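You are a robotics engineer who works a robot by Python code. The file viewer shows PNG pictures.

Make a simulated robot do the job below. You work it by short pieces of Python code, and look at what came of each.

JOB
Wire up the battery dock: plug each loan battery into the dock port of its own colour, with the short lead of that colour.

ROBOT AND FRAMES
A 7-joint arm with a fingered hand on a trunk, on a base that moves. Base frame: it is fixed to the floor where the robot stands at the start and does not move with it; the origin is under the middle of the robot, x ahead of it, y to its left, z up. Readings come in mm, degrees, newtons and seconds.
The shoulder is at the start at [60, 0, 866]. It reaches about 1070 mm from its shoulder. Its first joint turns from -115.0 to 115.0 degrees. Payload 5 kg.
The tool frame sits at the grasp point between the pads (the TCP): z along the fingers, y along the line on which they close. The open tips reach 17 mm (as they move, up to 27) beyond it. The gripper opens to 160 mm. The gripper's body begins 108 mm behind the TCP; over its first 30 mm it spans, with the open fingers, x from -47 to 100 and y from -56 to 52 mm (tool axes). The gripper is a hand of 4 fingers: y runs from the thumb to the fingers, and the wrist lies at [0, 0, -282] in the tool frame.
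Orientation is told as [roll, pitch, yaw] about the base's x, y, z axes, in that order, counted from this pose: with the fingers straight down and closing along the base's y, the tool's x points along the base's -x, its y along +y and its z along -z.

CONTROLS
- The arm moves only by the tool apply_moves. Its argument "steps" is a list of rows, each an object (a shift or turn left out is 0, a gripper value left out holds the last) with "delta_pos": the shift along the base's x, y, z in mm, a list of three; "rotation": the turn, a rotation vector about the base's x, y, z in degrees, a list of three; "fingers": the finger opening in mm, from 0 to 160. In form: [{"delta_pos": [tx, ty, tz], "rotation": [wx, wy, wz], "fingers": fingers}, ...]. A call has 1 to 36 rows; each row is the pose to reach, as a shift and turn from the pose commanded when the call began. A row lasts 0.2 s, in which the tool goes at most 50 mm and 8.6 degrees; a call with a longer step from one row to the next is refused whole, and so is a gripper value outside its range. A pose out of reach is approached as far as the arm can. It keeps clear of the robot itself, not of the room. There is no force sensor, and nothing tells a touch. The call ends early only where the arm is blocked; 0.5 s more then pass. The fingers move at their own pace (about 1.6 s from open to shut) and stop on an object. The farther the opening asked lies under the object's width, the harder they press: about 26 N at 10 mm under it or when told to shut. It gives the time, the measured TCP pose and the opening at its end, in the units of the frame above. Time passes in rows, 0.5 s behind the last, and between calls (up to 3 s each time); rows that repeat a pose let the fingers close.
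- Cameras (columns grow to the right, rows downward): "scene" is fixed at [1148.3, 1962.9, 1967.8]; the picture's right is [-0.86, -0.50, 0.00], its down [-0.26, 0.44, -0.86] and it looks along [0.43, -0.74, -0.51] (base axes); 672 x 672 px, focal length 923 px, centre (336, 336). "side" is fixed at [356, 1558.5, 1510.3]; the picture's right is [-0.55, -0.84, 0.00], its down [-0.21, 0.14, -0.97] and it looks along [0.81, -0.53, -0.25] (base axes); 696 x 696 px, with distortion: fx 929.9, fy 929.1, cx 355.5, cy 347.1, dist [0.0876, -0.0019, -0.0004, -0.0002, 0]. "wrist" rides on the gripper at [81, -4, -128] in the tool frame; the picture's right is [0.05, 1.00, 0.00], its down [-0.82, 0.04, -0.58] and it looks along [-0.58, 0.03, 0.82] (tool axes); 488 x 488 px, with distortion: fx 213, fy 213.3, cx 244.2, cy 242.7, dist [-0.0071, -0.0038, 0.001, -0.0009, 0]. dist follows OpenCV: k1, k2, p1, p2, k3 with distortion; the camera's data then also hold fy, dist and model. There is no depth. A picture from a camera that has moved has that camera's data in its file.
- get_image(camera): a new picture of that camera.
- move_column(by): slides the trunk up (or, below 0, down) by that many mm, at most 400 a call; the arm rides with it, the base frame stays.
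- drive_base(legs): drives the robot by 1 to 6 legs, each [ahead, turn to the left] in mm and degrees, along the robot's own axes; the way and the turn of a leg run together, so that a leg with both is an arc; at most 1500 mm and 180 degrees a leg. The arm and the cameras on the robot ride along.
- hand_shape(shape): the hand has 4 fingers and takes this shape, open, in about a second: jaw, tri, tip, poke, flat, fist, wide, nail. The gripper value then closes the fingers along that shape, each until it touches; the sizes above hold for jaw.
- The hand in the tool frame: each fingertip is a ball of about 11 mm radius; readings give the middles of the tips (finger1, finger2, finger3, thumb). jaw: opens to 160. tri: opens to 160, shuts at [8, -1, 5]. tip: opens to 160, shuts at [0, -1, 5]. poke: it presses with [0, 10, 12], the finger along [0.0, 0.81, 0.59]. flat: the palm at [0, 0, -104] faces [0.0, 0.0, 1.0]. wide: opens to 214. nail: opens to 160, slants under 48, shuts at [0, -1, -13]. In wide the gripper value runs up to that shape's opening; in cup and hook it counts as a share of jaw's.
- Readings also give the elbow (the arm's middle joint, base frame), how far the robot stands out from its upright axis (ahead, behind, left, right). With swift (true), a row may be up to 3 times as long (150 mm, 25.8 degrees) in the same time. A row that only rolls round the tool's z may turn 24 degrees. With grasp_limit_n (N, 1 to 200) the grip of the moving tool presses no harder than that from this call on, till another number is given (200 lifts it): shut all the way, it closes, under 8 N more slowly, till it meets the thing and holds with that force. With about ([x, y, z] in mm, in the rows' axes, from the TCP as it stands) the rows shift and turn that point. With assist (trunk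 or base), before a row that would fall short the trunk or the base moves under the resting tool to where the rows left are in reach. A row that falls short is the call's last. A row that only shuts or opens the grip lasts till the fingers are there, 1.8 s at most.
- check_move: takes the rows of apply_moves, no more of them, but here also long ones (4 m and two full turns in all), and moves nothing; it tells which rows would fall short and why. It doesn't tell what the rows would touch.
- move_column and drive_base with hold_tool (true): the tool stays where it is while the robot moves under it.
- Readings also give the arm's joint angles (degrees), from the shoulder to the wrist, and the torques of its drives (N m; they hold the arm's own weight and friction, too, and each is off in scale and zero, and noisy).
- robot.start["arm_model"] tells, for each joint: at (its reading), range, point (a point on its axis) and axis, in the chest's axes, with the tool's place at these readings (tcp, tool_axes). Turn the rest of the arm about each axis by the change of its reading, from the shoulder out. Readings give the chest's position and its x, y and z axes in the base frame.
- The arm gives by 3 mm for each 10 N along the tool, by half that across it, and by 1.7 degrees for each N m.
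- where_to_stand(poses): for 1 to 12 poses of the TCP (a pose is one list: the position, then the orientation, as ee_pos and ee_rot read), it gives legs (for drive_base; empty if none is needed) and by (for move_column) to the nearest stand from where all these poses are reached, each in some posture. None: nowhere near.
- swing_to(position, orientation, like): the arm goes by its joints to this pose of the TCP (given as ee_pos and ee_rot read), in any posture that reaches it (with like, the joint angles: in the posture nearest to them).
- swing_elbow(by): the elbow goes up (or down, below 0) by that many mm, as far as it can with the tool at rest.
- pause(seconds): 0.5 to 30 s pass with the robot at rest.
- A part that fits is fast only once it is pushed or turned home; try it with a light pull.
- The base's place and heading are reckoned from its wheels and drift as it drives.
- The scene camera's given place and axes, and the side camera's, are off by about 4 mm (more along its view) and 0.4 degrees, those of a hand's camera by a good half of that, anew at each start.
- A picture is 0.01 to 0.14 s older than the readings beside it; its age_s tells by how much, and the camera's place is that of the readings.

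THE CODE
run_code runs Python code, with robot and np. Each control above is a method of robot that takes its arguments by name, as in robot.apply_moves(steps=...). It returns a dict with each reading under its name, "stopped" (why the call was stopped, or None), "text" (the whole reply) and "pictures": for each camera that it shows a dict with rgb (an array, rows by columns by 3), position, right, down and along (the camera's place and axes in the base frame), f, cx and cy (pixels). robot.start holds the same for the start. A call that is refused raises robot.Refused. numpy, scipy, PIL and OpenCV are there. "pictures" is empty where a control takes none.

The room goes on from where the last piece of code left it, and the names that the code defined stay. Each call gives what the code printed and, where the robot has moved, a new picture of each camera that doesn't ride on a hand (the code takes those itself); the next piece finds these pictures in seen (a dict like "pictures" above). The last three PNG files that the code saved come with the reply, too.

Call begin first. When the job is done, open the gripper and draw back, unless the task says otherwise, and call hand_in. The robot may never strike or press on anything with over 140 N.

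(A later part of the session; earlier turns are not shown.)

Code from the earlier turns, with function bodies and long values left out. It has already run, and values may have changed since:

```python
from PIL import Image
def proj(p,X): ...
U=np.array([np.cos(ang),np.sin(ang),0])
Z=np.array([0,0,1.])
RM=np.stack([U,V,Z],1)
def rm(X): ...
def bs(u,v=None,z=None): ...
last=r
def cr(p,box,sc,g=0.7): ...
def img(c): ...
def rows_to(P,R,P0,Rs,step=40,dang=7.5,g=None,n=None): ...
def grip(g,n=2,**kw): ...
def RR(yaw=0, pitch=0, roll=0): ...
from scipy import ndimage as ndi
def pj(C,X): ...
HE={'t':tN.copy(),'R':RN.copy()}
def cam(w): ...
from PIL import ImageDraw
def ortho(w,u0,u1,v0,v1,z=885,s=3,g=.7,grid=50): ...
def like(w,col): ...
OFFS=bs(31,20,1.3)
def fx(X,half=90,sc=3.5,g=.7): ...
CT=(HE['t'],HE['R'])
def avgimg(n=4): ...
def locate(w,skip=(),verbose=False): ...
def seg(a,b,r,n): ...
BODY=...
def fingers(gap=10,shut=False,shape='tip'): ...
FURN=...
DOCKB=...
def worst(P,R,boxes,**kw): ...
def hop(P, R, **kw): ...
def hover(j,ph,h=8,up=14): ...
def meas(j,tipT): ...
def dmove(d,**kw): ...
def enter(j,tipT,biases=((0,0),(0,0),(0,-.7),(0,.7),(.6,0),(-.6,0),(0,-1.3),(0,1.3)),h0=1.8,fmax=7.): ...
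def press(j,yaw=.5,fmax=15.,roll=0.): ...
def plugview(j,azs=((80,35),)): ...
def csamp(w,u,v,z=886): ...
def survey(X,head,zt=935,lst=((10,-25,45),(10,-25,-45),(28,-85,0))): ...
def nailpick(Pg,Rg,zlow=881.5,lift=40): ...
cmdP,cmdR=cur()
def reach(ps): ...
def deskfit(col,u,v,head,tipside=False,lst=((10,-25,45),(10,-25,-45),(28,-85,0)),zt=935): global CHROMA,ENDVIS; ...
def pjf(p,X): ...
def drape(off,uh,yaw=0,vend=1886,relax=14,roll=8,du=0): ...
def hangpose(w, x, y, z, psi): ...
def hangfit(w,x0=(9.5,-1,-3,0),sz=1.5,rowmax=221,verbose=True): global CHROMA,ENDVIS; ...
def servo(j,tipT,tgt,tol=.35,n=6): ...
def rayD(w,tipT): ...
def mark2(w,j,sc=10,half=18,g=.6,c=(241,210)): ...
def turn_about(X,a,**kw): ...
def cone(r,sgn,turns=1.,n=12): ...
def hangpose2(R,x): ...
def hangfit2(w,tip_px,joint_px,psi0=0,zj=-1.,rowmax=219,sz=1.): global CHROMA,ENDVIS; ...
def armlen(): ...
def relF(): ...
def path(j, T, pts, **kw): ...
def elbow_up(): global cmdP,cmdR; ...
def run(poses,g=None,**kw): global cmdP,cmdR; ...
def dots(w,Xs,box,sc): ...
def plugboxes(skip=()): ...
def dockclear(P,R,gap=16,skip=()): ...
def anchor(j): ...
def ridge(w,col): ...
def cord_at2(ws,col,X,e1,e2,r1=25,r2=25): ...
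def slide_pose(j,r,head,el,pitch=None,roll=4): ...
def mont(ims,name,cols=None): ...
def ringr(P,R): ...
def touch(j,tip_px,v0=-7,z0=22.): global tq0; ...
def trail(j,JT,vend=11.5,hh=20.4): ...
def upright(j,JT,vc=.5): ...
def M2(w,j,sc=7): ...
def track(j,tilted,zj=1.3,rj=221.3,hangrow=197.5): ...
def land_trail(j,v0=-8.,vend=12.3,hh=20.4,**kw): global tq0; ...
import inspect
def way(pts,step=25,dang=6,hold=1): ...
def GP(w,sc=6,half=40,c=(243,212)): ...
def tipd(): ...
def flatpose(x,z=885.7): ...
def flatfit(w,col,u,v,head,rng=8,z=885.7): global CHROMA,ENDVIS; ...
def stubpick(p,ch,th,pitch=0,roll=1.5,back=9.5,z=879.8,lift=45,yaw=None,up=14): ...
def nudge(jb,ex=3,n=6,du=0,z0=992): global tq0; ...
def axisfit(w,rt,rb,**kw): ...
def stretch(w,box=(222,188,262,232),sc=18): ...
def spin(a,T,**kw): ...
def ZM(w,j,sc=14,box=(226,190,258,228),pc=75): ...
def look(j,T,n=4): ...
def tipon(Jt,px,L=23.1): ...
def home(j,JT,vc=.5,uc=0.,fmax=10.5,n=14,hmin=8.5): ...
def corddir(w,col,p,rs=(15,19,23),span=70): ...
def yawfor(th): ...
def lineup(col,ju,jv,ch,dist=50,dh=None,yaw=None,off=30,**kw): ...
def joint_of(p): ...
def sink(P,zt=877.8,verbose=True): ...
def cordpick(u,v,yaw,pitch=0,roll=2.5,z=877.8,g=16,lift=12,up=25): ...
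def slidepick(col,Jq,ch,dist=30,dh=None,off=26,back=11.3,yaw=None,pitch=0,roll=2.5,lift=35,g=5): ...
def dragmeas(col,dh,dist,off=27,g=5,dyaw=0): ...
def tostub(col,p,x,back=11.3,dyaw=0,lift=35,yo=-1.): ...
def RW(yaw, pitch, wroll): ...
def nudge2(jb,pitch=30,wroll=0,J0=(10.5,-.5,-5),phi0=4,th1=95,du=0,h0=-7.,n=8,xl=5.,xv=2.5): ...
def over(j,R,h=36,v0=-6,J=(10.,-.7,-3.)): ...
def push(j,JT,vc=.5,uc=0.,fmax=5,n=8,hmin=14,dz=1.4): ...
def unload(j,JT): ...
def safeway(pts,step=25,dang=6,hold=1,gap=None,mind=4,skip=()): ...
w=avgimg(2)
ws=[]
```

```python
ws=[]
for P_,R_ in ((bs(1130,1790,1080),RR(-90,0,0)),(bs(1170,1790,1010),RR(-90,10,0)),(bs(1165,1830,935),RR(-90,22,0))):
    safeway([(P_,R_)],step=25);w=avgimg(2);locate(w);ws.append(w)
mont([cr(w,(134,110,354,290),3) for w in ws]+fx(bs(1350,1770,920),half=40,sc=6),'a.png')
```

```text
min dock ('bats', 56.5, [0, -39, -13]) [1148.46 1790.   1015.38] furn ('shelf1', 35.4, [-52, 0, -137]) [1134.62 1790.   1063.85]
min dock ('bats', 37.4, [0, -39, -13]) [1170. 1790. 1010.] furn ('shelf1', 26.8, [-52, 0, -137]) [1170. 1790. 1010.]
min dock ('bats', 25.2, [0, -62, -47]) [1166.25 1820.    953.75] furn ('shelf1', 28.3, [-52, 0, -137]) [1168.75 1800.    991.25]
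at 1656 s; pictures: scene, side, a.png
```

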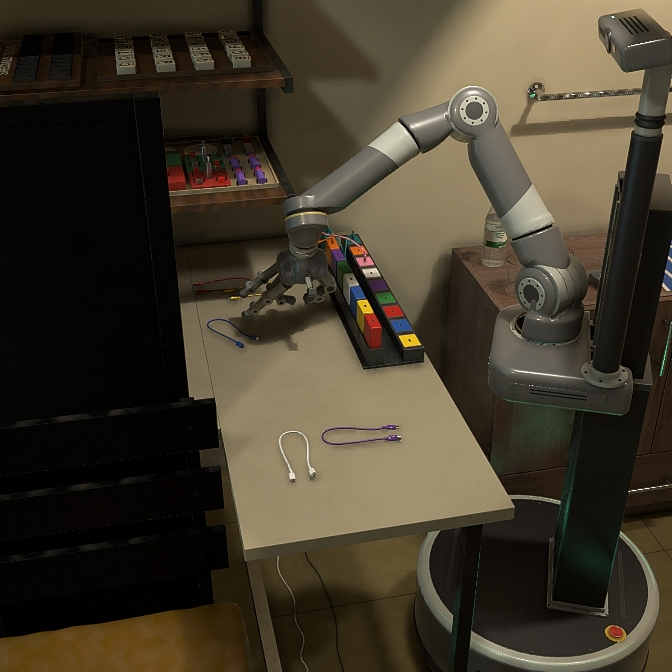

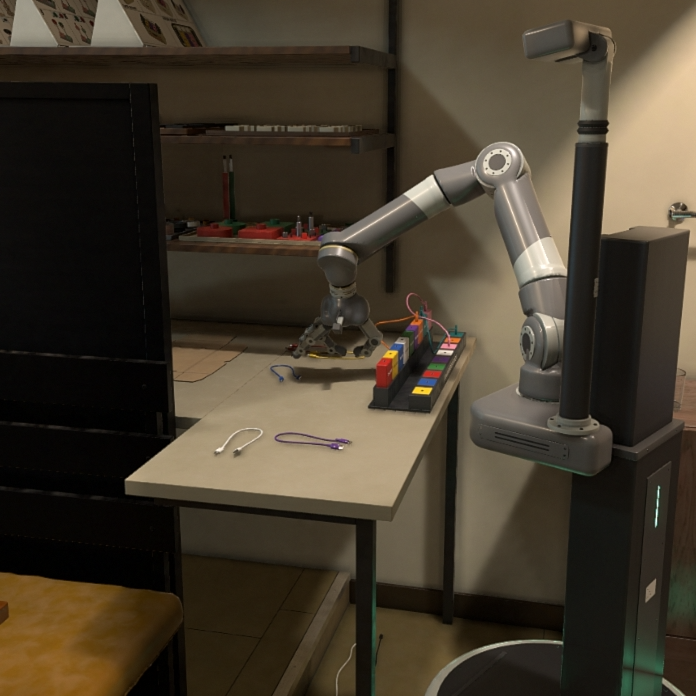

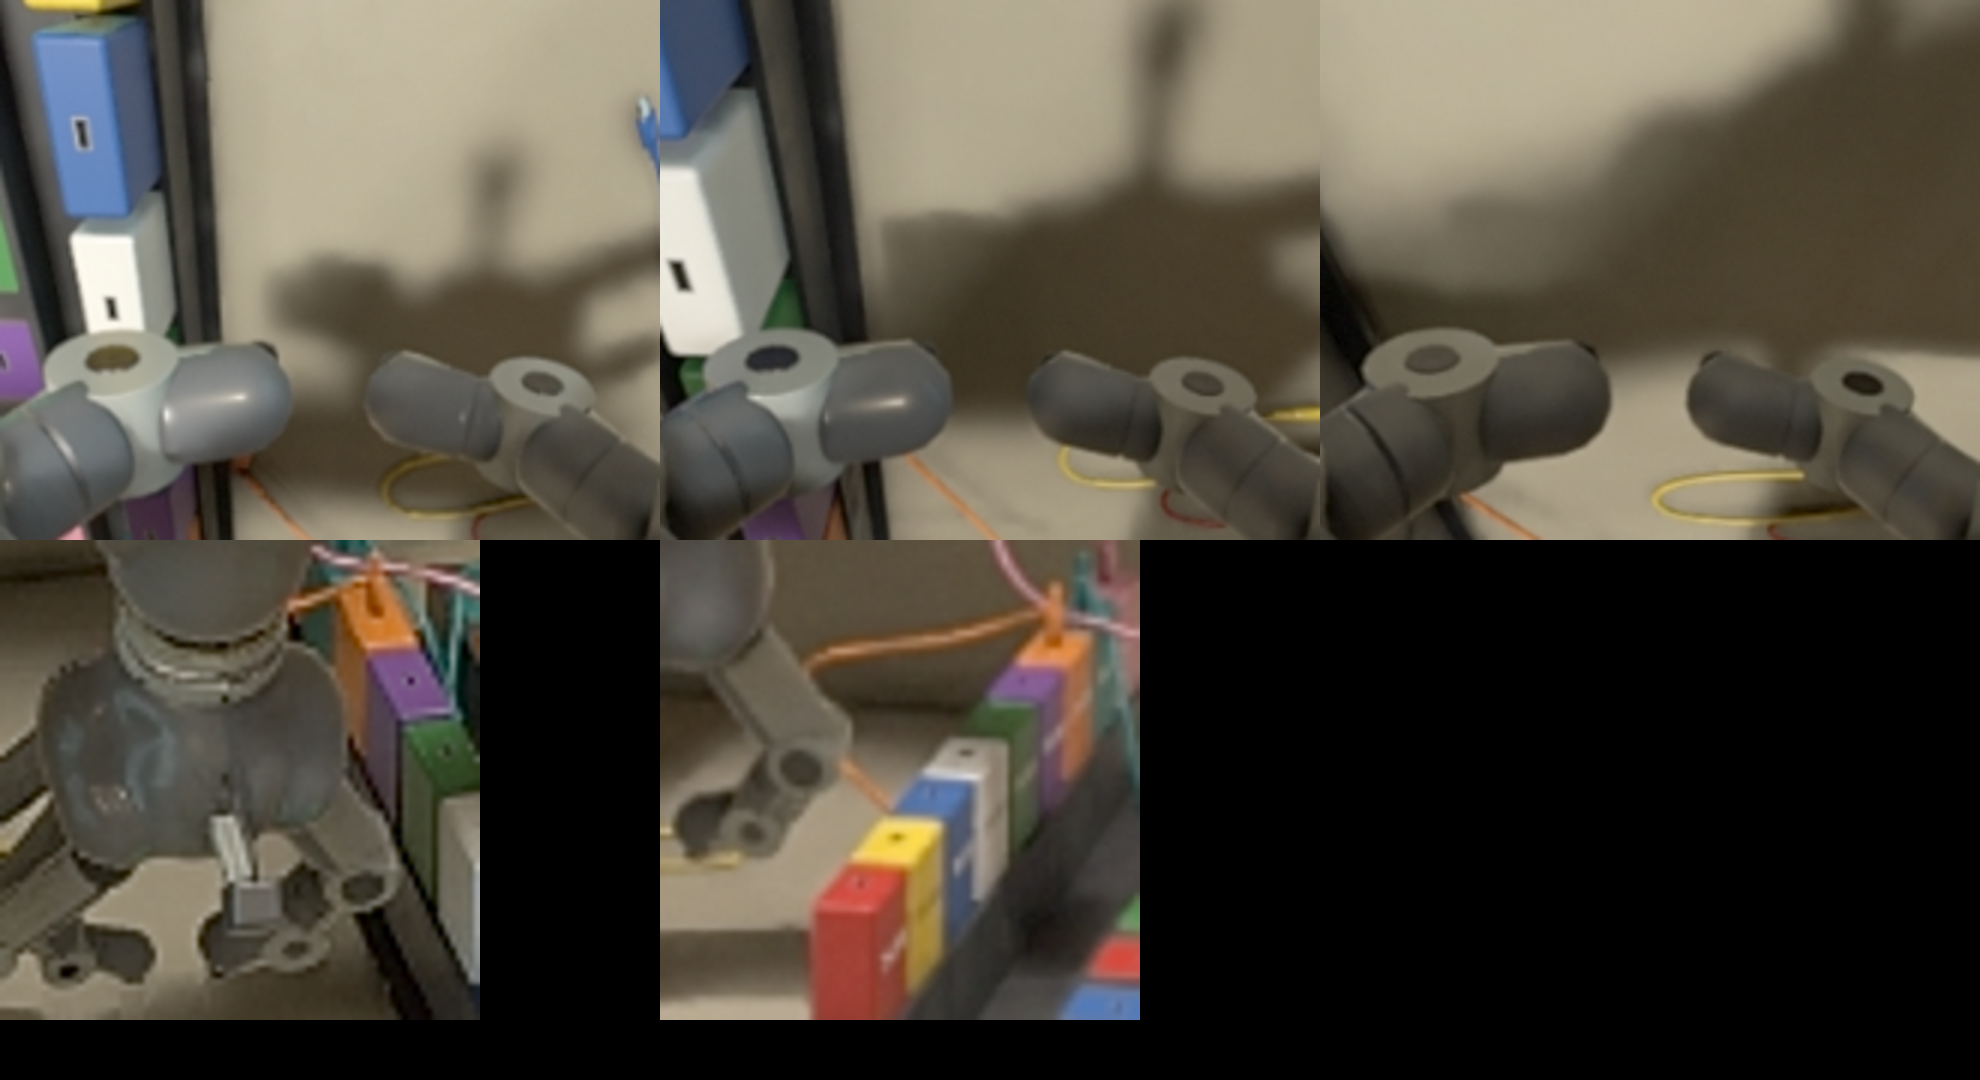

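```python
import cv2
def handmask(w,gap):
    m=np.zeros((488,488),np.uint8);m[368:]=1
    for s in fingers(gap,False,'nail'):
        d=s[:3]-HE['t'];z=d@HE['R'][:,2]
        if z<20:continue
        q=pj(CT,s[:3]);cv2.circle(m,(int(q[0]),int(q[1])),int(213*(s[3]+1)/z*(np.linalg.norm(d)/z)**.7),1,-1)
    return m
def boxhit(o,X,lo,hi):
    d=X-o;d=np.where(np.abs(d)<1e-6,1e-6,d);t0=(np.array(lo)-o)/d;t1=(np.array(hi)-o)/d
    a=np.minimum(t0,t1).max(-1);b=np.maximum(t0,t1).min(-1);return (a<b)&(a<.985)&(b>0)
def shot(n=2):
    w=avgimg(n);locate(w);w['gap']=last['finger_gap'];return w
def cordscore(ws,col,X):
    sc=0;n=0
    for w in ws:
        if 'M' not in w:w['M']=handmask(w,w.get('gap',16))
        k='CR'+col
        if k not in w:
            L=like(w,col);w[k]=np.clip((ndi.gaussian_filter(L,.9)-ndi.gaussian_filter(L,6))/.5,0,1)
        C=cam(w);uv=pj(C,X);ok=(uv>3).all(-1)&(uv<484).all(-1)&((X-C[0])@C[1][:,2]>20);uv=np.clip(uv,0,487)
        ok&=w['M'][uv[...,1].astype(int),uv[...,0].astype(int)]==0
        for b in('bats','bar','holder'):ok&=~boxhit(rm(C[0]),X@RM,*DOCKB[b])
        v=ndi.map_coordinates(w[k],[uv[...,1],uv[...,0]],order=1);sc=sc+np.where(ok,v-.4,0)
    return sc
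def tracecord(ws,col,X0,n=28,L=10.,beam=500,seed=0):
    rg=np.random.default_rng(seed);d=rg.normal(size=(3000,3));d/=np.linalg.norm(d,axis=1,keepdims=True)
    paths=np.repeat(X0[None,None],len(d),0);S=np.zeros(len(d));D=d
    for k in range(n):
        if k:
            m=24;paths=np.repeat(paths,m,0);S=np.repeat(S,m);D0=np.repeat(D,m,0);D=D0+rg.normal(size=D0.shape)*rg.choice([.07,.17,.3],size=(len(D0),1));D/=np.linalg.norm(D,axis=1,keepdims=True)
            S=S-3*(1-(D*D0).sum(1))*2
        Xn=paths[:,-1]+D*L;S=S+(cordscore(ws,col,Xn)+cordscore(ws,col,Xn-D*L/2))/2
        r=Xn@RM;bad=r[:,2]<882
        for b in('bats','bar','holder'):bad|=((r>np.array(DOCKB[b][0])+1.5)&(r<np.array(DOCKB[b][1])-1.5)).all(1)
        if k>3:bad|=(np.linalg.norm(paths[:,:-3]-Xn[:,None],axis=-1)<9).any(1)
        S=S-bad*5;i=np.argsort(-S)
        _,u=np.unique(np.round(Xn[i]/1.2),axis=0,return_index=True);i=i[np.sort(u)][:beam]
        paths=np.concatenate([paths,Xn[:,None]],1)[i];S=S[i];D=D[i]
    print('trace score %.1f'%S[0]);return paths[0]
def showcord(ws,Pc,sc=2.2,pad=25):
    out=[]
    for w in ws:
        q=pj(cam(w),Pc);lo=np.clip(q.min(0)-pad,0,400).astype(int);hi=np.clip(q.max(0)+pad,lo+60,487).astype(int);s=min(600/(hi-lo).max(),5)
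        im=Image.fromarray(cr(w,(*lo,*hi),s));d=ImageDraw.Draw(im)
        for k,x in enumerate((q-lo+.5)*s):
            d.ellipse([x[0]-1.5,x[1]-1.5,x[0]+1.5,x[1]+1.5],fill=(0,255,255))
            if k%4==0:d.text((x[0]+4,x[1]),str(k),fill=(0,255,255))
        out.append(np.array(im))
    return out
safeway([(bs(1140,1830,1020),RR(-90,10,0))]);grip(110,5);ws=[]
for P_,R_ in ((bs(1150,1850,990),RR(-100,15,0)),(bs(1165,1790,1070),RR(-85,15,0)),(bs(1130,1900,1000),RR(-120,12,0)),(bs(1170,1750,1110),RR(-70,10,0))):
    safeway([(P_,R_)],step=25);ws.append(shot())
Pc=tracecord(ws,'orange',anchor(15));print((Pc@RM).round()[::2])
mont(showcord(ws,Pc),'a.png')
```

```text
min dock ('bats', 35.3, [0, -62, -47]) [1158.75 1830.    956.25] furn ('shelf1', 44.6, [-52, 0, -137]) [1140. 1830. 1020.]
min dock ('bats', 41.8, [0, -72, 14]) [1145. 1840. 1005.] furn ('shelf1', 45.9, [-52, 0, -137]) [1145. 1840. 1005.]
min dock ('bats', 36.9, [0, -72, 14]) [1156. 1826. 1022.] furn ('shelf1', 38.1, [-52, 0, -137]) [1162. 1802. 1054.]
min dock ('bats', 56.4, [0, -72, 14]) [1153.33 1826.67 1046.67] furn ('shelf1', 38.2, [-52, 0, -137]) [1159.17 1808.33 1058.33]
min dock ('bats', 62.3, [0, -72, 14]) [1147.78 1833.33 1048.89] furn ('shelf1', 33.1, [-52, 0, -137]) [1156.67 1800.   1073.33]
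trace score 37.0
[[1369. 1709.  996.]
 [1375. 1726.  988.]
 [1380. 1743.  980.]
 [1384. 1762.  973.]
 [1383. 1782.  971.]
 [1383. 1801.  968.]
 [1391. 1818.  962.]
 [1406. 1825.  952.]
 [1422. 1823.  939.]
 [1439. 1823.  929.]
 [1457. 1821.  921.]
 [1474. 1819.  911.]
 [1491. 1817.  901.]
 [1509. 1815.  892.]
 [1527. 1813.  884.]]
at 1665 s; pictures: scene, side, a.png
```

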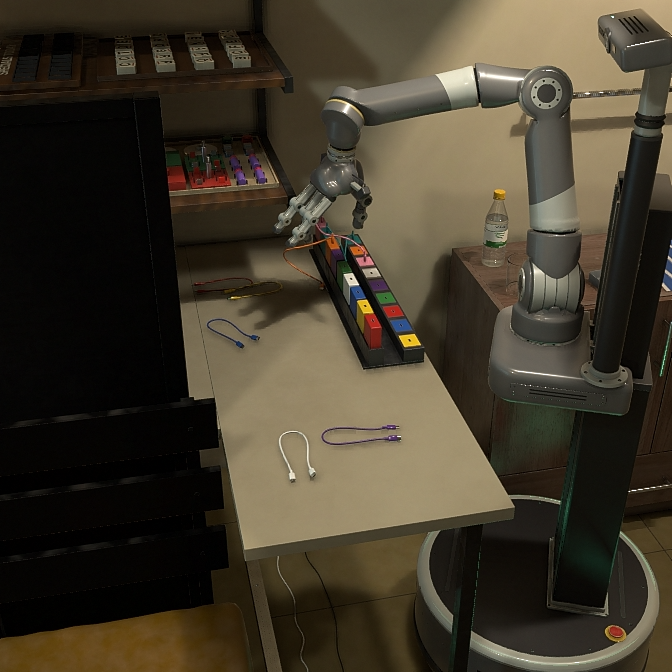

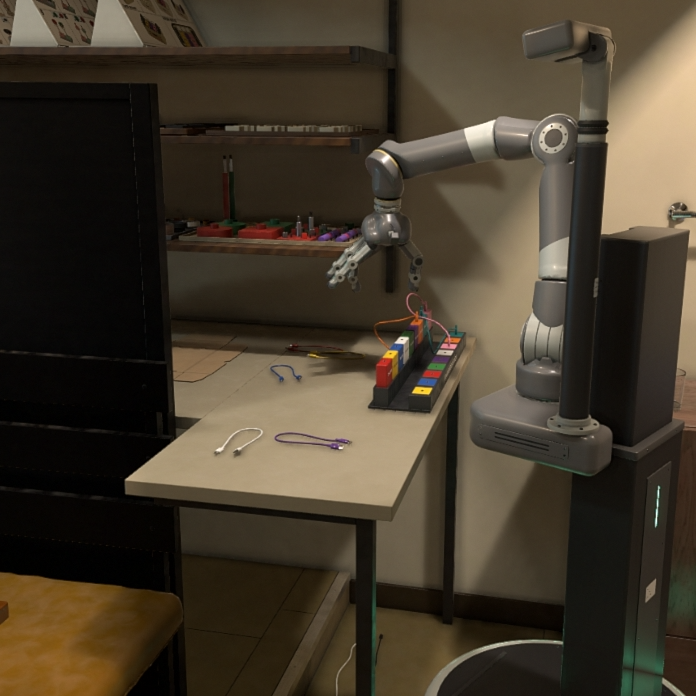

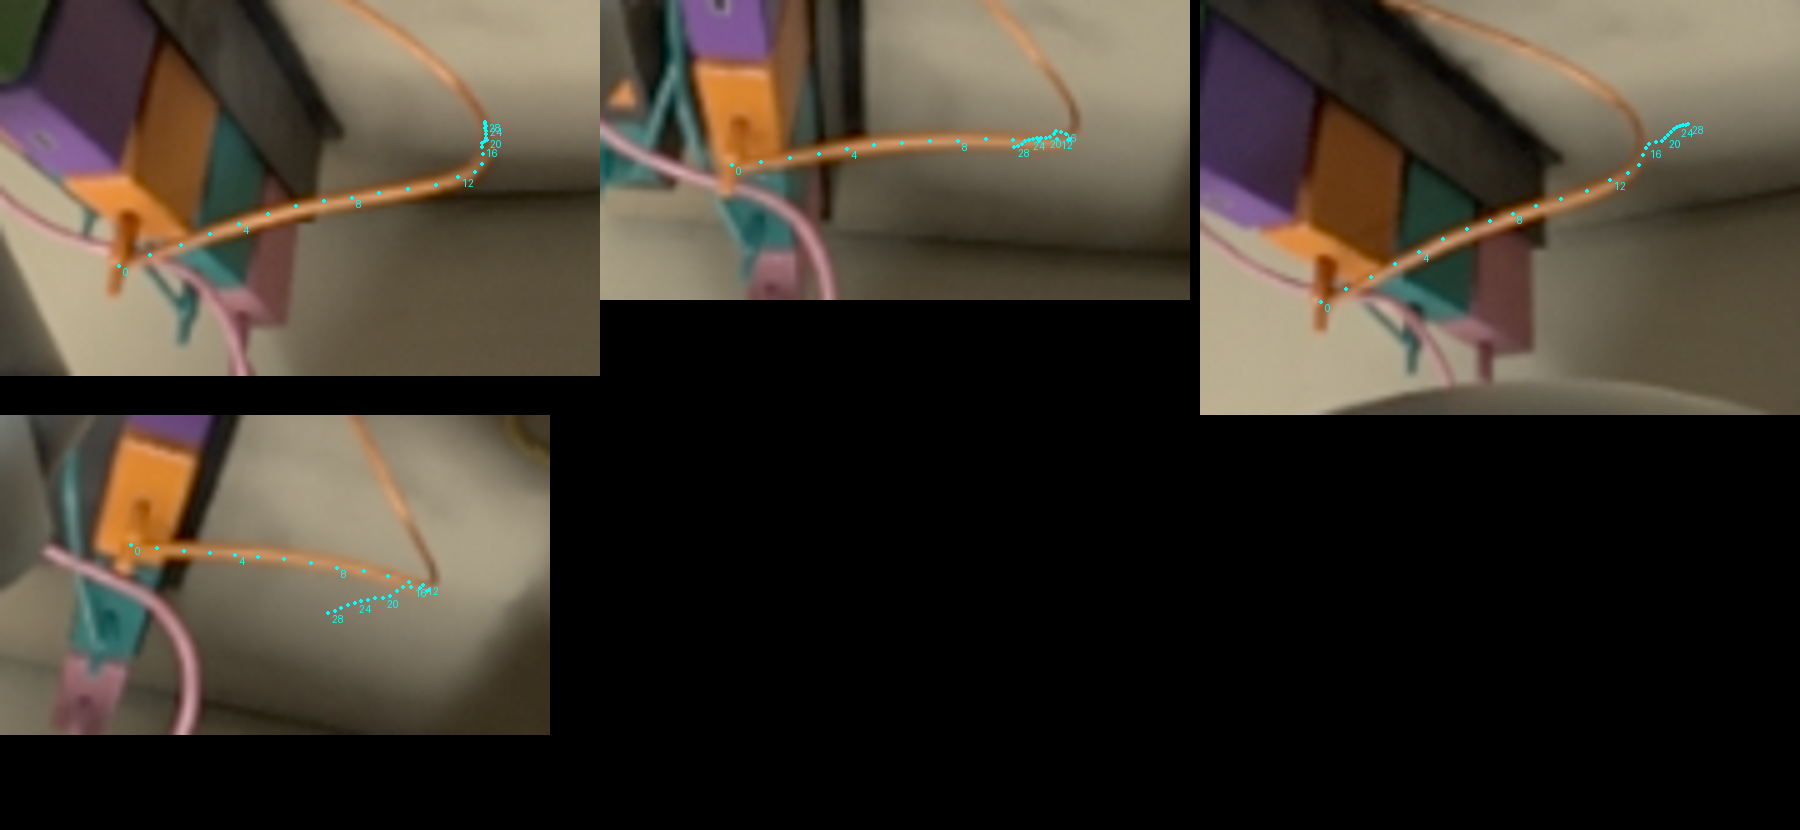

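```python
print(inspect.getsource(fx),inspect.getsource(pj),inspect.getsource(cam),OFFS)
RGBC={'orange':(162,80,22),'blue':(34,57,96),'yellow':(144,118,31),'red':(150,40,35),'purple':(90,50,120),'green':(50,110,45),'pink':(190,110,115),'teal':(25,90,85)}
def cridge(w,col):
    k='CR2'+col
    if k not in w:
        a=ndi.gaussian_filter(w['rgb'].astype(float),(.6,.6,0))+4
        if col=='white':
            L=np.log(a.mean(-1));w[k]=np.clip((L-cv2.medianBlur((L*40).astype(np.uint8),15)/40)/.25,0,1)
        else:
            c=a/a.sum(-1,keepdims=True);bg=cv2.medianBlur((c*255).round().astype(np.uint8),15)/255;t=np.array(RGBC[col])/sum(RGBC[col])-bg
            n=np.linalg.norm(t,axis=-1)+.03;d=c-bg;f=(d*t).sum(-1)/n;r=np.sqrt(np.maximum((d*d).sum(-1)-f*f,0))
            w[k]=np.clip((f-r)/(n*.4),0,1)
        w[k]=ndi.gaussian_filter(w[k],.8)
    return w[k]
def cordscore(ws,col,X):
    sc=[]
    for w in ws:
        if 'M' not in w:w['M']=handmask(w,w.get('gap',16))
        C=cam(w);uv=pj(C,X);ok=(uv>3).all(-1)&(uv<484).all(-1)&((X-C[0])@C[1][:,2]>20);uv=np.clip(uv,0,487)
        ok&=w['M'][uv[...,1].astype(int),uv[...,0].astype(int)]==0
        for b in('bats','bar','holder'):ok&=~boxhit(rm(C[0]),X@RM,*DOCKB[b])
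        v=ndi.map_coordinates(cridge(w,col),[uv[...,1],uv[...,0]],order=1);sc.append(np.where(ok,np.log(v+.12)+.9,0))
    return np.sum(sc,0)*.6
Pc=tracecord(ws,'orange',anchor(15),beam=800);print((Pc@RM).round()[::2])
mont(showcord(ws,Pc)+[np.repeat((cridge(ws[0],'orange')*255).astype(np.uint8)[...,None],3,-1)],'a.png')
```

```text
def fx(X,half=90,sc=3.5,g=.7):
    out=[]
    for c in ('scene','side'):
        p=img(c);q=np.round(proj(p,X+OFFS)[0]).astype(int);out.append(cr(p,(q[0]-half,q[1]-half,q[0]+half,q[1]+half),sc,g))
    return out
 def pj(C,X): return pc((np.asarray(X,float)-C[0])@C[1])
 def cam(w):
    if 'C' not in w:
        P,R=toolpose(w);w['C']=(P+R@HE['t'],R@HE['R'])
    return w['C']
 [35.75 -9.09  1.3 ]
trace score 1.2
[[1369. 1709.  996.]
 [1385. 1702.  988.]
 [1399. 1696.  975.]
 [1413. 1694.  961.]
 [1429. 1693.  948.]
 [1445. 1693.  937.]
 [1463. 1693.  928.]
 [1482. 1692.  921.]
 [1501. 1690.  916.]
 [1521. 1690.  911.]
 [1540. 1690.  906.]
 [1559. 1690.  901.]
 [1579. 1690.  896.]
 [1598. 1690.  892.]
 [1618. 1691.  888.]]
at 1665 s; pictures: a.png
```

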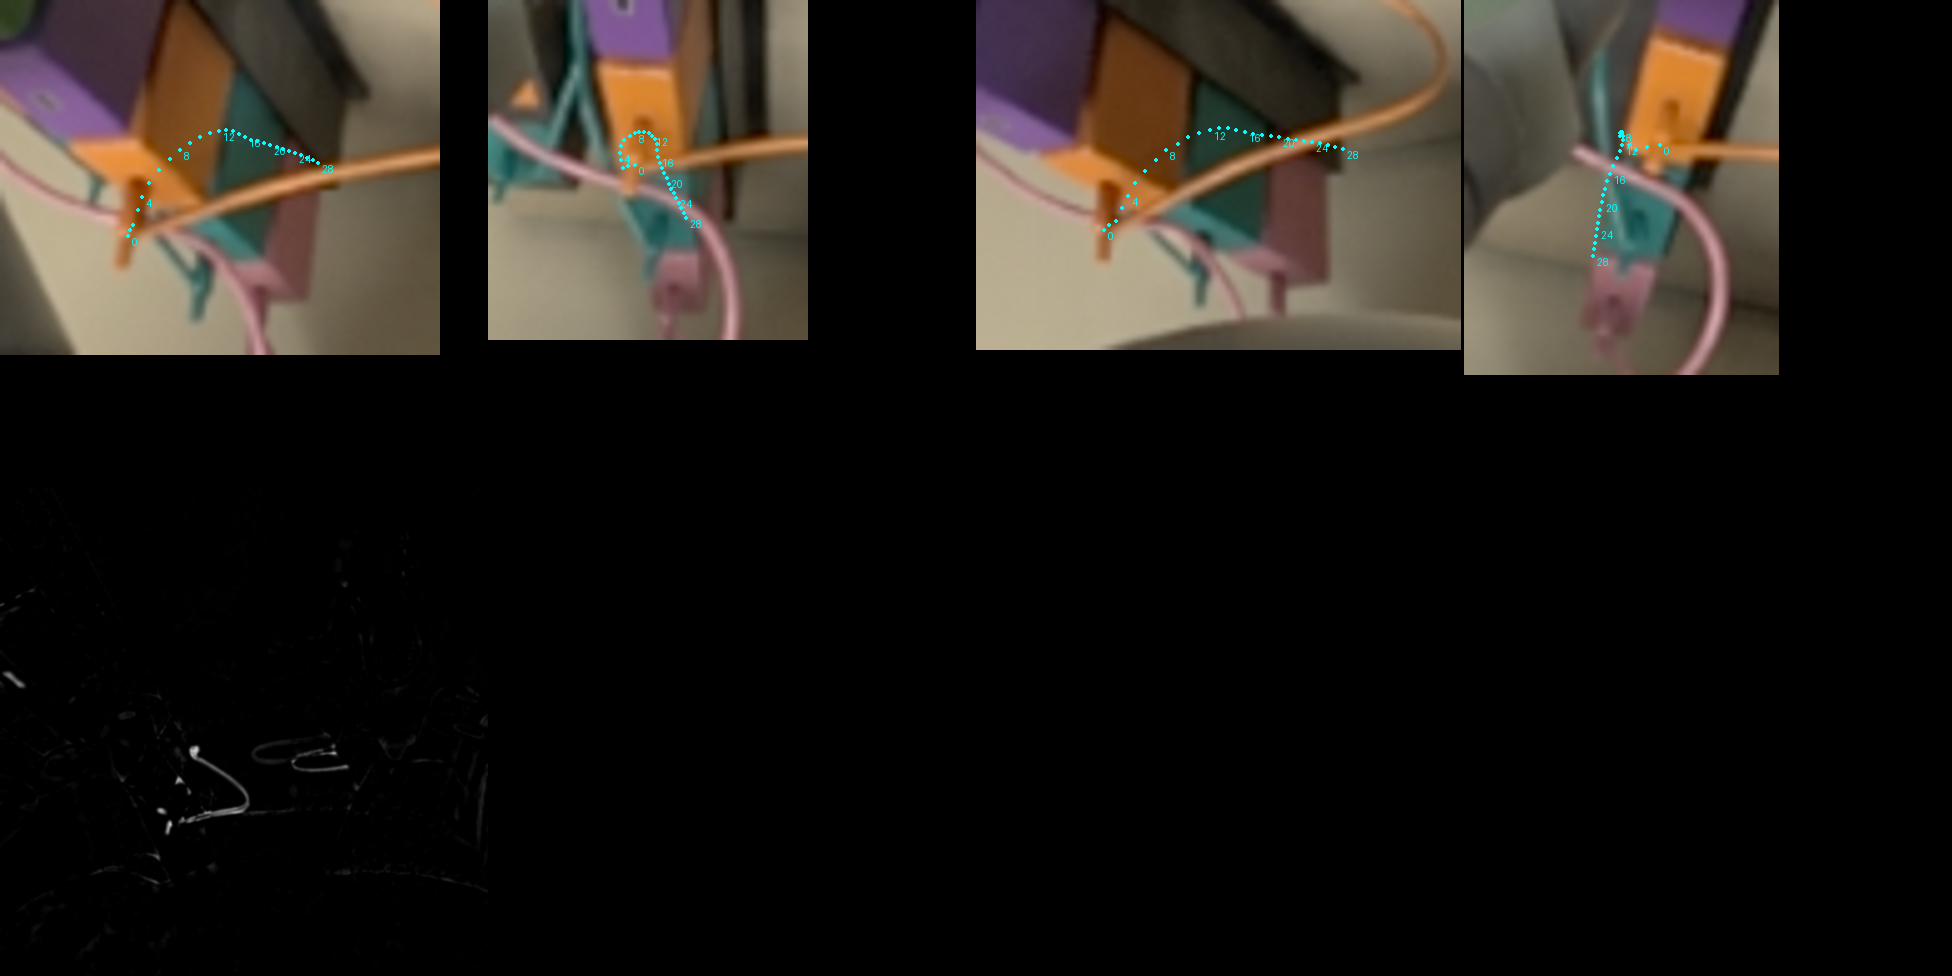

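```python
def fixedviews():
    out=[]
    for c in('scene','side'):
        p=img(c);out.append({'rgb':p['rgb'],'fixed':p,'M':np.zeros(p['rgb'].shape[:2],np.uint8)})
    return out
def vproj(w,X):
    if 'fixed' in w:
        X=np.asarray(X);return np.asarray(proj(w['fixed'],X.reshape(-1,3)+OFFS)).reshape(*X.shape[:-1],2),np.array(w['fixed']['position'])-OFFS
    return pj(cam(w),X),cam(w)[0]
def cordscore(ws,col,X):
    sc=[]
    for w in ws:
        if 'M' not in w:w['M']=handmask(w,w.get('gap',16))
        uv,o=vproj(w,X);N=w['M'].shape[0];ok=(uv>3).all(-1)&(uv<N-4).all(-1);uv=np.clip(uv,0,N-1)
        ok&=w['M'][uv[...,1].astype(int),uv[...,0].astype(int)]==0
        for b in('bats','bar','holder'):ok&=~boxhit(rm(o),X@RM,*DOCKB[b])
        k='CS'+col
        if k not in w:w[k]=np.clip(ndi.gaussian_filter(cridge(w,col),1.1 if 'fixed' in w else .6)*(4 if 'fixed' in w else 2.4),0,1)
        v=ndi.map_coordinates(w[k],[uv[...,1],uv[...,0]],order=1);sc.append(np.where(ok,v,.12))
    return np.sum(sc,0)
fv=fixedviews()
Pc=tracecord(ws+fv,'orange',anchor(15),beam=800);print((Pc@RM).round()[::2])
def showcord(ws,Pc,pad=25,size=480):
    out=[]
    for w in ws:
        q=vproj(w,Pc)[0];N=w['rgb'].shape[0];lo=np.clip(q.min(0)-pad,0,N-80).astype(int);hi=np.clip(q.max(0)+pad,lo+60,N-1).astype(int);s=min(size/(hi-lo).max(),5)
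        im=Image.fromarray(cr(w,(*lo,*hi),s));d=ImageDraw.Draw(im)
        for k,x in enumerate((q-lo+.5)*s):
            d.ellipse([x[0]-1.5,x[1]-1.5,x[0]+1.5,x[1]+1.5],fill=(0,255,255))
            if k%4==0:d.text((x[0]+4,x[1]),str(k),fill=(0,255,255))
        out.append(np.array(im))
    return out
mont(showcord(ws+fv,Pc),'a.png')
```

```text
trace score 104.8
[[1369. 1709.  996.]
 [1372. 1727.  988.]
 [1375. 1745.  982.]
 [1379. 1763.  974.]
 [1382. 1783.  970.]
 [1383. 1803.  969.]
 [1390. 1821.  965.]
 [1403. 1824.  951.]
 [1420. 1825.  940.]
 [1435. 1823.  927.]
 [1449. 1819.  914.]
 [1464. 1814.  901.]
 [1480. 1809.  890.]
 [1498. 1807.  883.]
 [1518. 1810.  883.]]
at 1665 s; pictures: a.png
```

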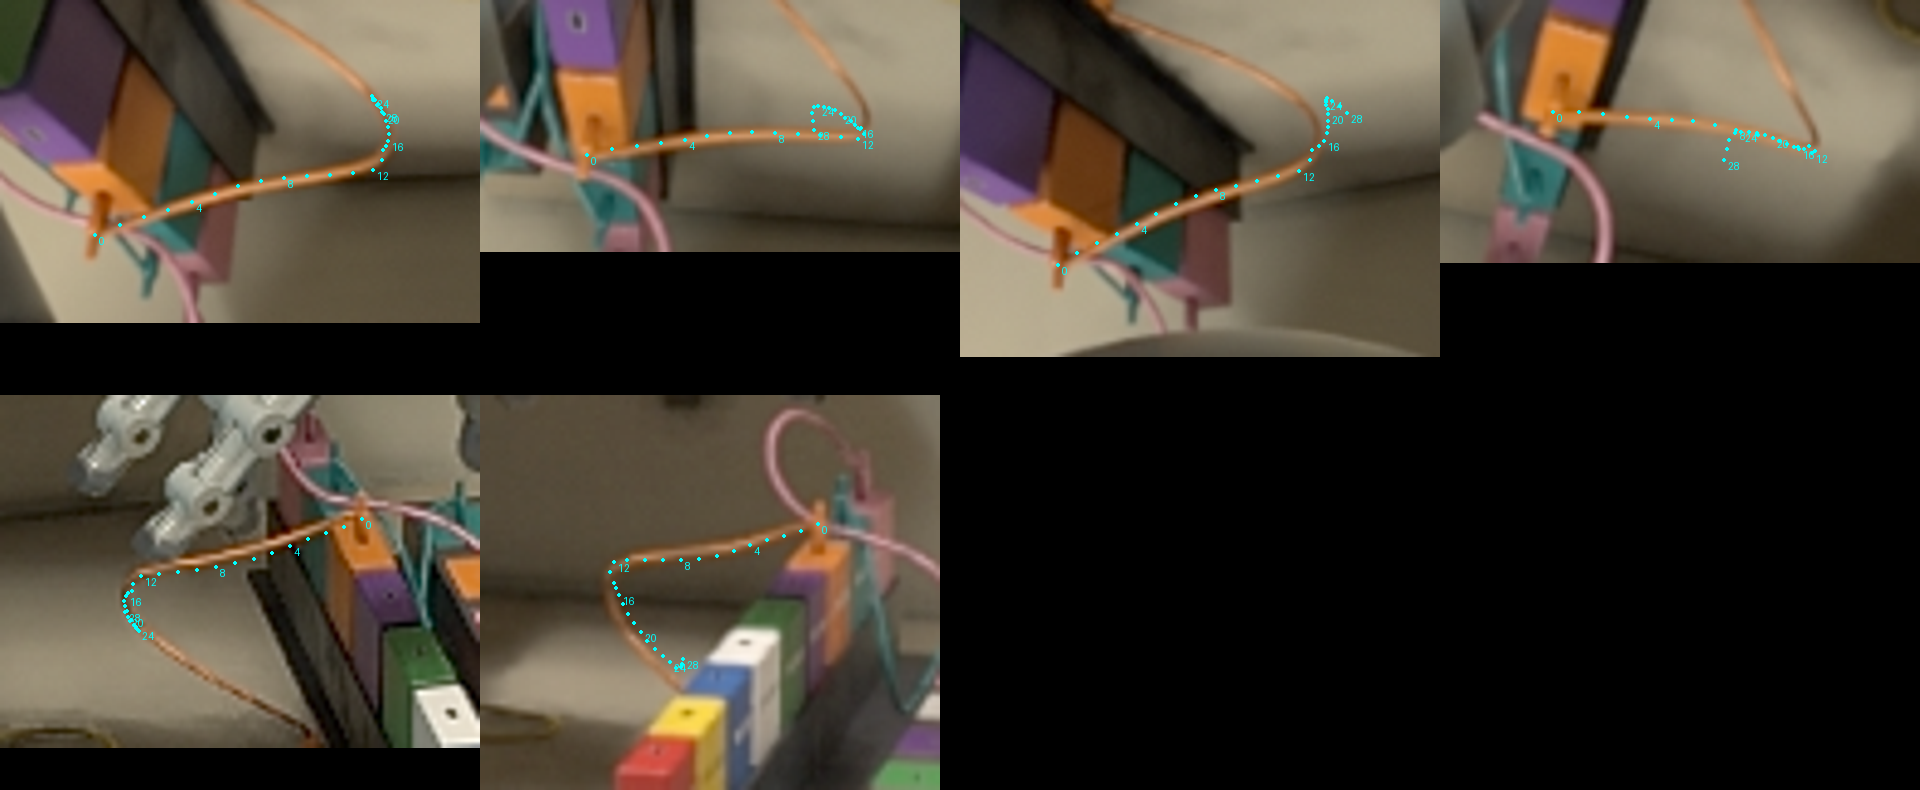

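```python
def cordplane(ws,col,X,e1,e2,r1=25,r2=25):
    g1=np.arange(-r1,r1+.1,.7);g2=np.arange(-r2,r2+.1,.7);A_,B_=np.meshgrid(g1,g2);Xs=(X+A_[...,None]*e1+B_[...,None]*e2).reshape(-1,3);sc=0
    for w in ws:
        cordscore([w],col,Xs[:2]);uv,o=vproj(w,Xs);N=w['M'].shape[0];uv=np.clip(uv,0,N-1)
        ok=w['M'][uv[...,1].astype(int),uv[...,0].astype(int)]==0
        for b in('bats','bar','holder'):ok&=~boxhit(rm(o),Xs@RM,*DOCKB[b])
        v=ndi.map_coordinates(ndi.gaussian_filter(cridge(w,col),.8),[uv[...,1],uv[...,0]],order=1);sc=sc+np.where(ok,np.log(v+.04),np.log(.1))*(.4 if 'fixed' in w else 1)
    i=sc.argmax();return Xs[i],sc[i]
pts=[]
for v_ in (1745,1755,1765,1775,1785,1795,1805,1815):
    X_,s_=cordplane(ws+fv,'orange',bs(1360,v_,912),U,Z,45,28);pts.append(X_);print(rm(X_),round(s_,1))
mont(showcord(ws+fv,np.array(pts),pad=40,size=320),'a.png')
```

```text
[1323.4 1745.   891. ] -2.4
[1344.4 1755.   896.6] -6.1
[1357.7 1765.   897.3] -6.2
[1367.5 1775.   900.8] -6.2
[1378.7 1785.   904.3] -6.1
[1389.9 1795.   907.1] -5.9
[1398.3 1805.   912.7] -6.1
[1403.9 1815.   921.1] -6.1
at 1665 s; pictures: a.png
```

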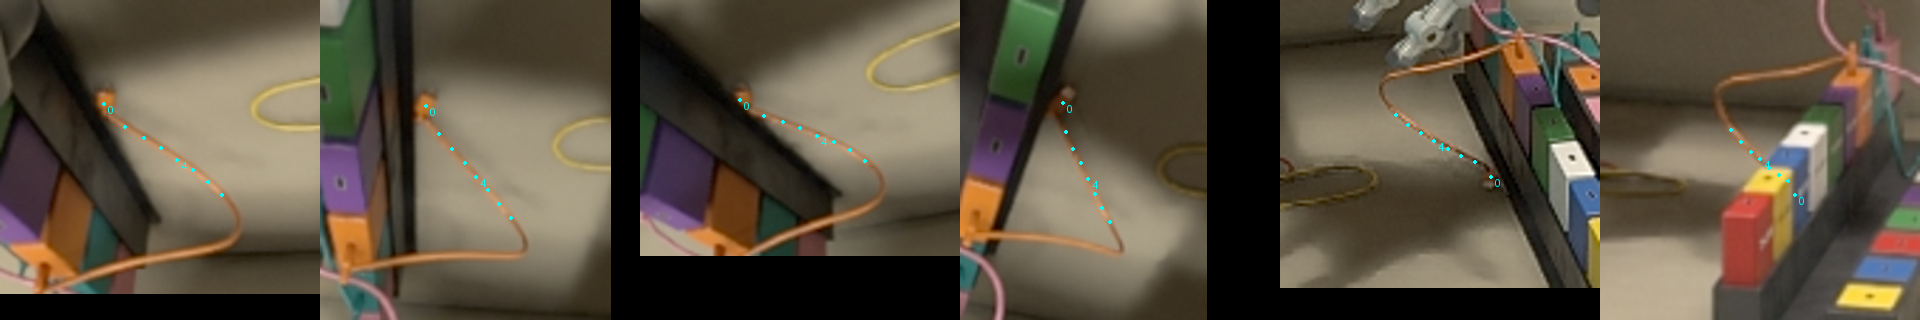

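```python
print(last['fingertips'])
TH=np.array(last['fingertips'][3]);Rp=RW(0,9,18)
def thumb_at(u,v,z,R=None):
    R=Rp if R is None else R;return (bs(u,v,z)-R@TH,R)
pts=[thumb_at(*q) for q in ((1402,1755,1045),(1402,1757,1000),(1400,1760,966),(1365,1762,958),(1342,1752,957),(1325,1742,968),(1314,1736,985),(1308,1729,996))]
for P_,R_ in pts:print(rm(P_),dockclear(P_,R_,110)[0],dockclear(P_,R_,110)[2])
print(reach(pts))
```

```text
[[29.6, 125.5, -15.2], [0.6, 64.6, 6.7], [-30.0, 125.4, -14.7], [0.0, -68.3, 4.1]]
[1338.29 1754.36 1069.96] ('plug16', 55.9, [0, -68, 4]) ('shelf1', 19.7, [-52, 0, -137])
[1338.29 1756.36 1024.96] ('bats', 26.6, [0, -68, 4]) ('shelf1', 17.7, [-52, 0, -137])
[1336.29 1759.36  990.96] ('bats', 20.7, [0, -77, -18]) ('shelf1', 17.2, [-52, 0, -137])
[1301.29 1761.36  982.96] ('bats', 21.7, [0, -76, -34]) ('shelf1', 19.3, [-52, 0, -137])
[1278.29 1751.36  981.96] ('bats', 11.9, [0, -76, -34]) ('shelf1', 28.3, [-52, 0, -137])
[1261.29 1741.36  992.96] ('bats', 3.4, [0, -77, -18]) ('shelf1', 33.9, [-52, 0, -137])
[1250.29 1735.36 1009.96] ('bats', 1.2, [0, -68, 4]) ('shelf1', 38.7, [-52, 0, -137])
[1244.29 1728.36 1020.96] ('bats', 4.0, [0, -68, 4]) ('shelf1', 45.7, [-52, 0, -137])
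(True, 'every row is in reach\nfingertips at the last pose, as now bent (base frame): [[2012.0, 328.0, 1069.0], [2071.0, 312.0, 1036.0], [2057.0, 366.0, 1078.0], [2158.0, 219.0, 996.0]]')
at 1665 s; pictures: scene, side
```

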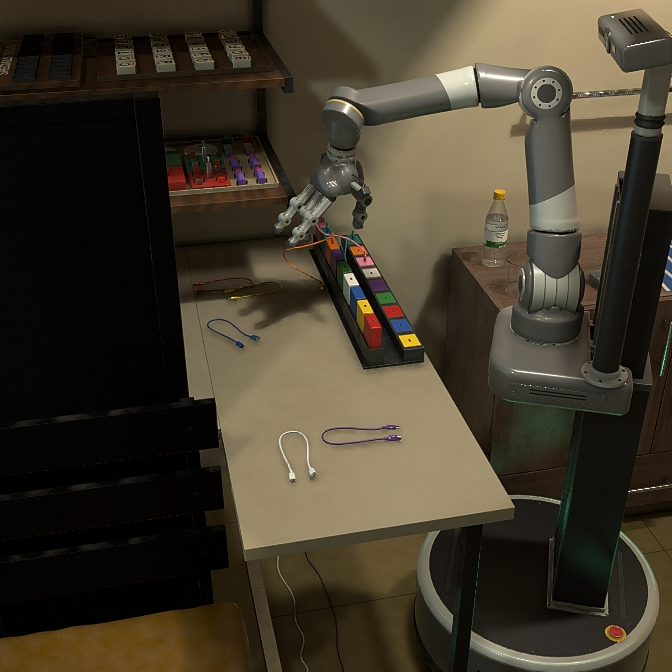

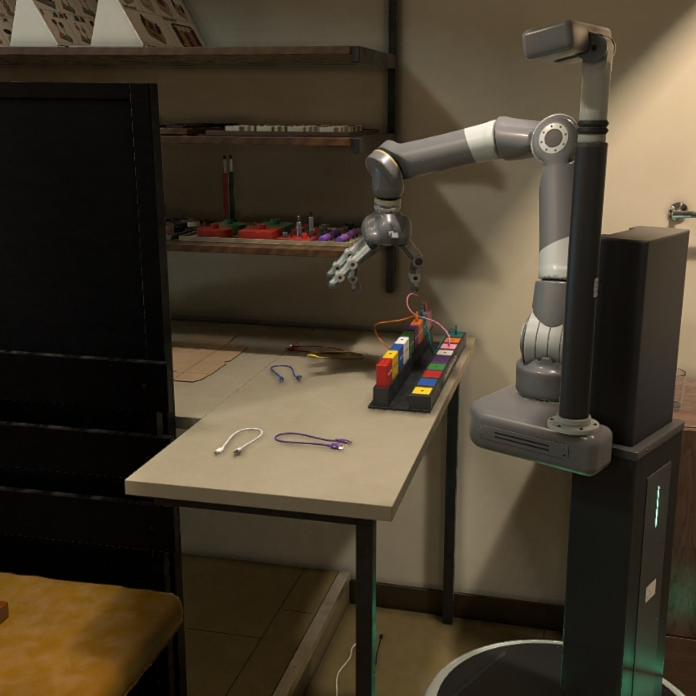

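```python
for v_ in (1690,1710,1730,1745,1757,1770):
    X_,s_=cordplane(ws+fv,'pink',bs(1425,v_,1015),U,Z,45,35);print(rm(X_),round(s_,1))
```

```text
[1433.2 1690.  1046.5] -11.8
[1435.3 1710.   984.9] -11.8
[1398.2 1730.   996.8] -9.9
[1439.5 1745.  1033.9] -12.0
[1380.  1757.  1033.9] -13.0
[1444.4 1770.  1024.1] -13.5
at 1665 s; pictures: none, as the robot has not moved
```

```python
safeway([(bs(1200,1735,1100),RR(-30,10,8)),(bs(1300,1745,1085),Rp),thumb_at(1397,1755,1040)],step=25)
w0=shot()
safeway([thumb_at(1397,1757,1000)],step=8);w1=shot()
safeway([thumb_at(1397,1760,968)],step=8);w2=shot()
mont([cr(w,(40,90,300,330),2.4) for w in (w0,w1,w2)]+fx(bs(1370,1770,960),half=45,sc=6),'a.png')
```

```text
min dock ('plug15', 50.7, [0, -66, 4]) [1333.29 1754.36 1064.96] furn ('shelf1', 19.7, [-52, 0, -137]) [1333.29 1754.36 1064.96]
min dock ('bats', 26.8, [0, -66, 4]) [1333.29 1756.36 1024.96] furn ('shelf1', 17.7, [-52, 0, -137]) [1333.29 1756.36 1024.96]
min dock ('bats', 21.0, [0, -76, -18]) [1333.29 1759.36  992.96] furn ('shelf1', 15.6, [-52, 0, -137]) [1333.29 1758.76  999.36]
at 1672 s; pictures: scene, side, a.png
```

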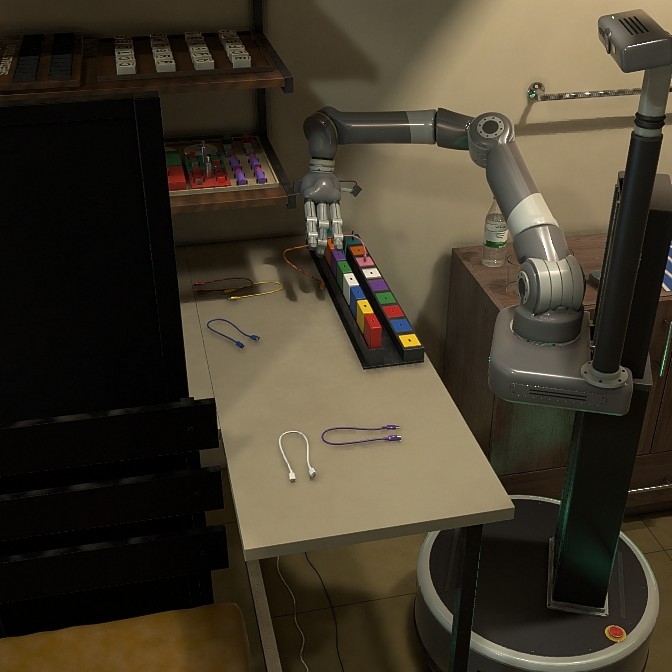

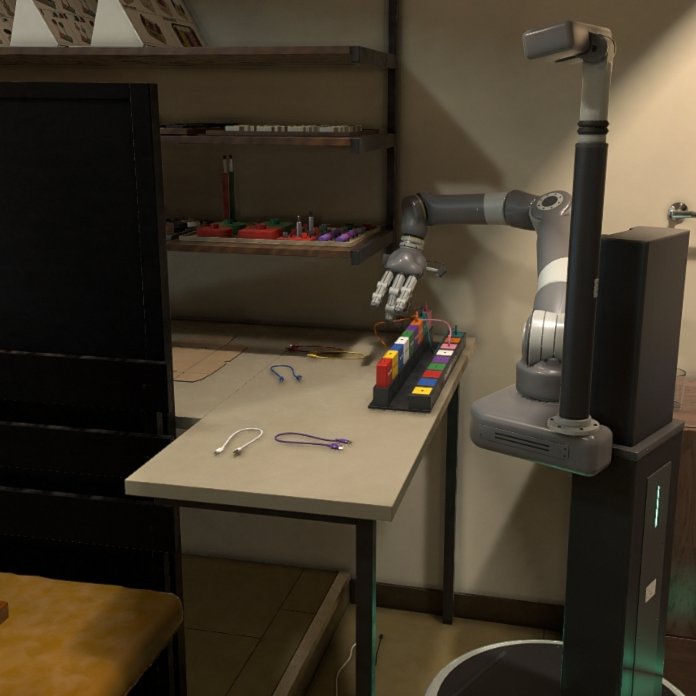

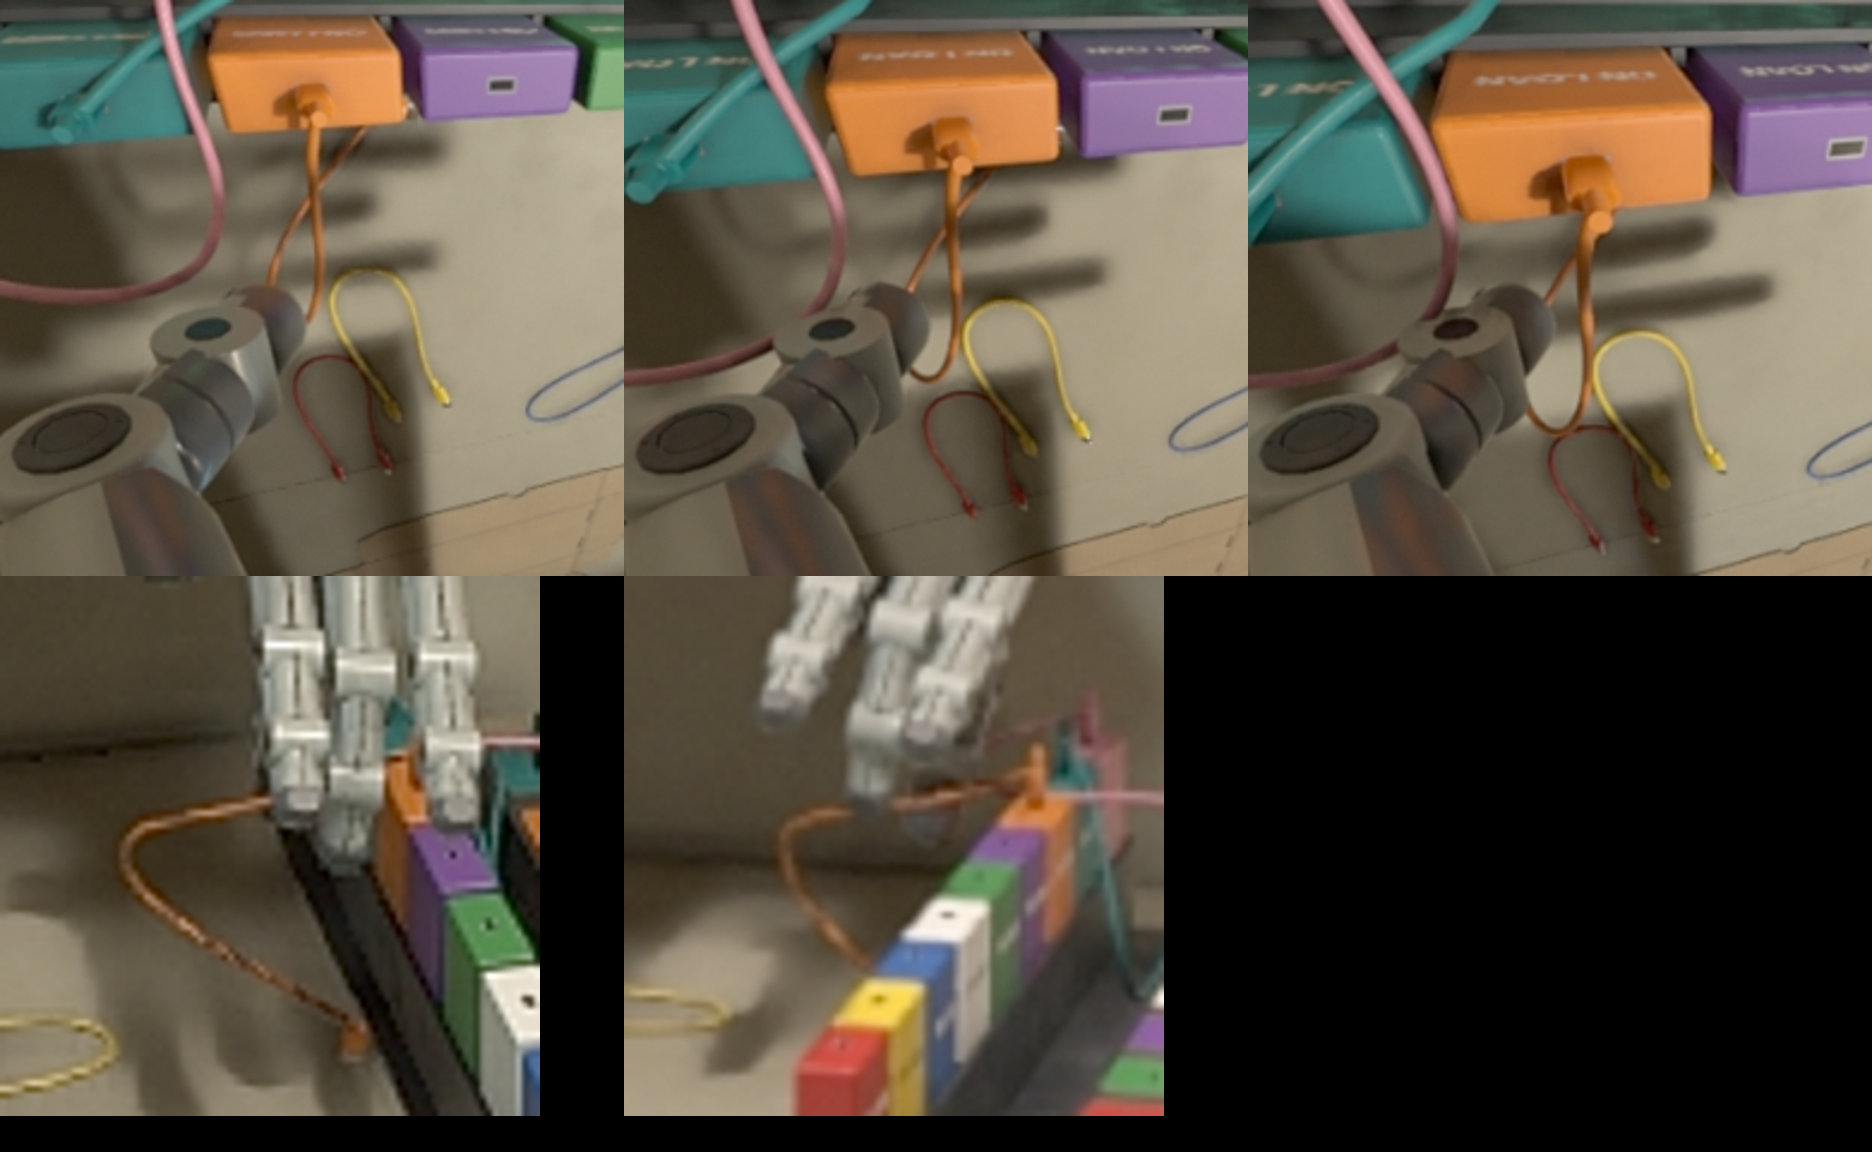

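```python
ims=[]
for q in ((1365,1762,960),(1342,1752,958),(1325,1743,968),(1314,1737,985),(1308,1729,997)):
    safeway([thumb_at(*q)],step=6,mind=1);w=shot(1);ims.append(cr(w,(60,110,320,350),1.8))
mont(ims+fx(bs(1330,1740,950),half=45,sc=5),'a.png')
```

```text
min dock ('bats', 21.1, [0, -76, -18]) [1327.96 1759.69  991.62] furn ('shelf1', 16.6, [-52, 0, -137]) [1327.96 1759.69  991.62]
min dock ('bats', 12.4, [0, -76, -34]) [1278.29 1751.36  982.96] furn ('shelf1', 20.1, [-52, 0, -137]) [1296.69 1759.36  984.56]
min dock ('bats', 4.4, [0, -76, -18]) [1261.29 1742.36  992.96] furn ('shelf1', 28.8, [-52, 0, -137]) [1274.04 1749.11  985.46]
min dock ('bats', 2.2, [0, -66, 4]) [1250.29 1736.36 1009.96] furn ('shelf1', 33.6, [-52, 0, -137]) [1258.54 1740.86  997.21]
min dock ('bats', 1.8, [0, -66, 4]) [1248.29 1733.69 1013.96] furn ('shelf1', 40.4, [-52, 0, -137]) [1248.29 1733.69 1013.96]
at 1680 s; pictures: scene, side, a.png
```

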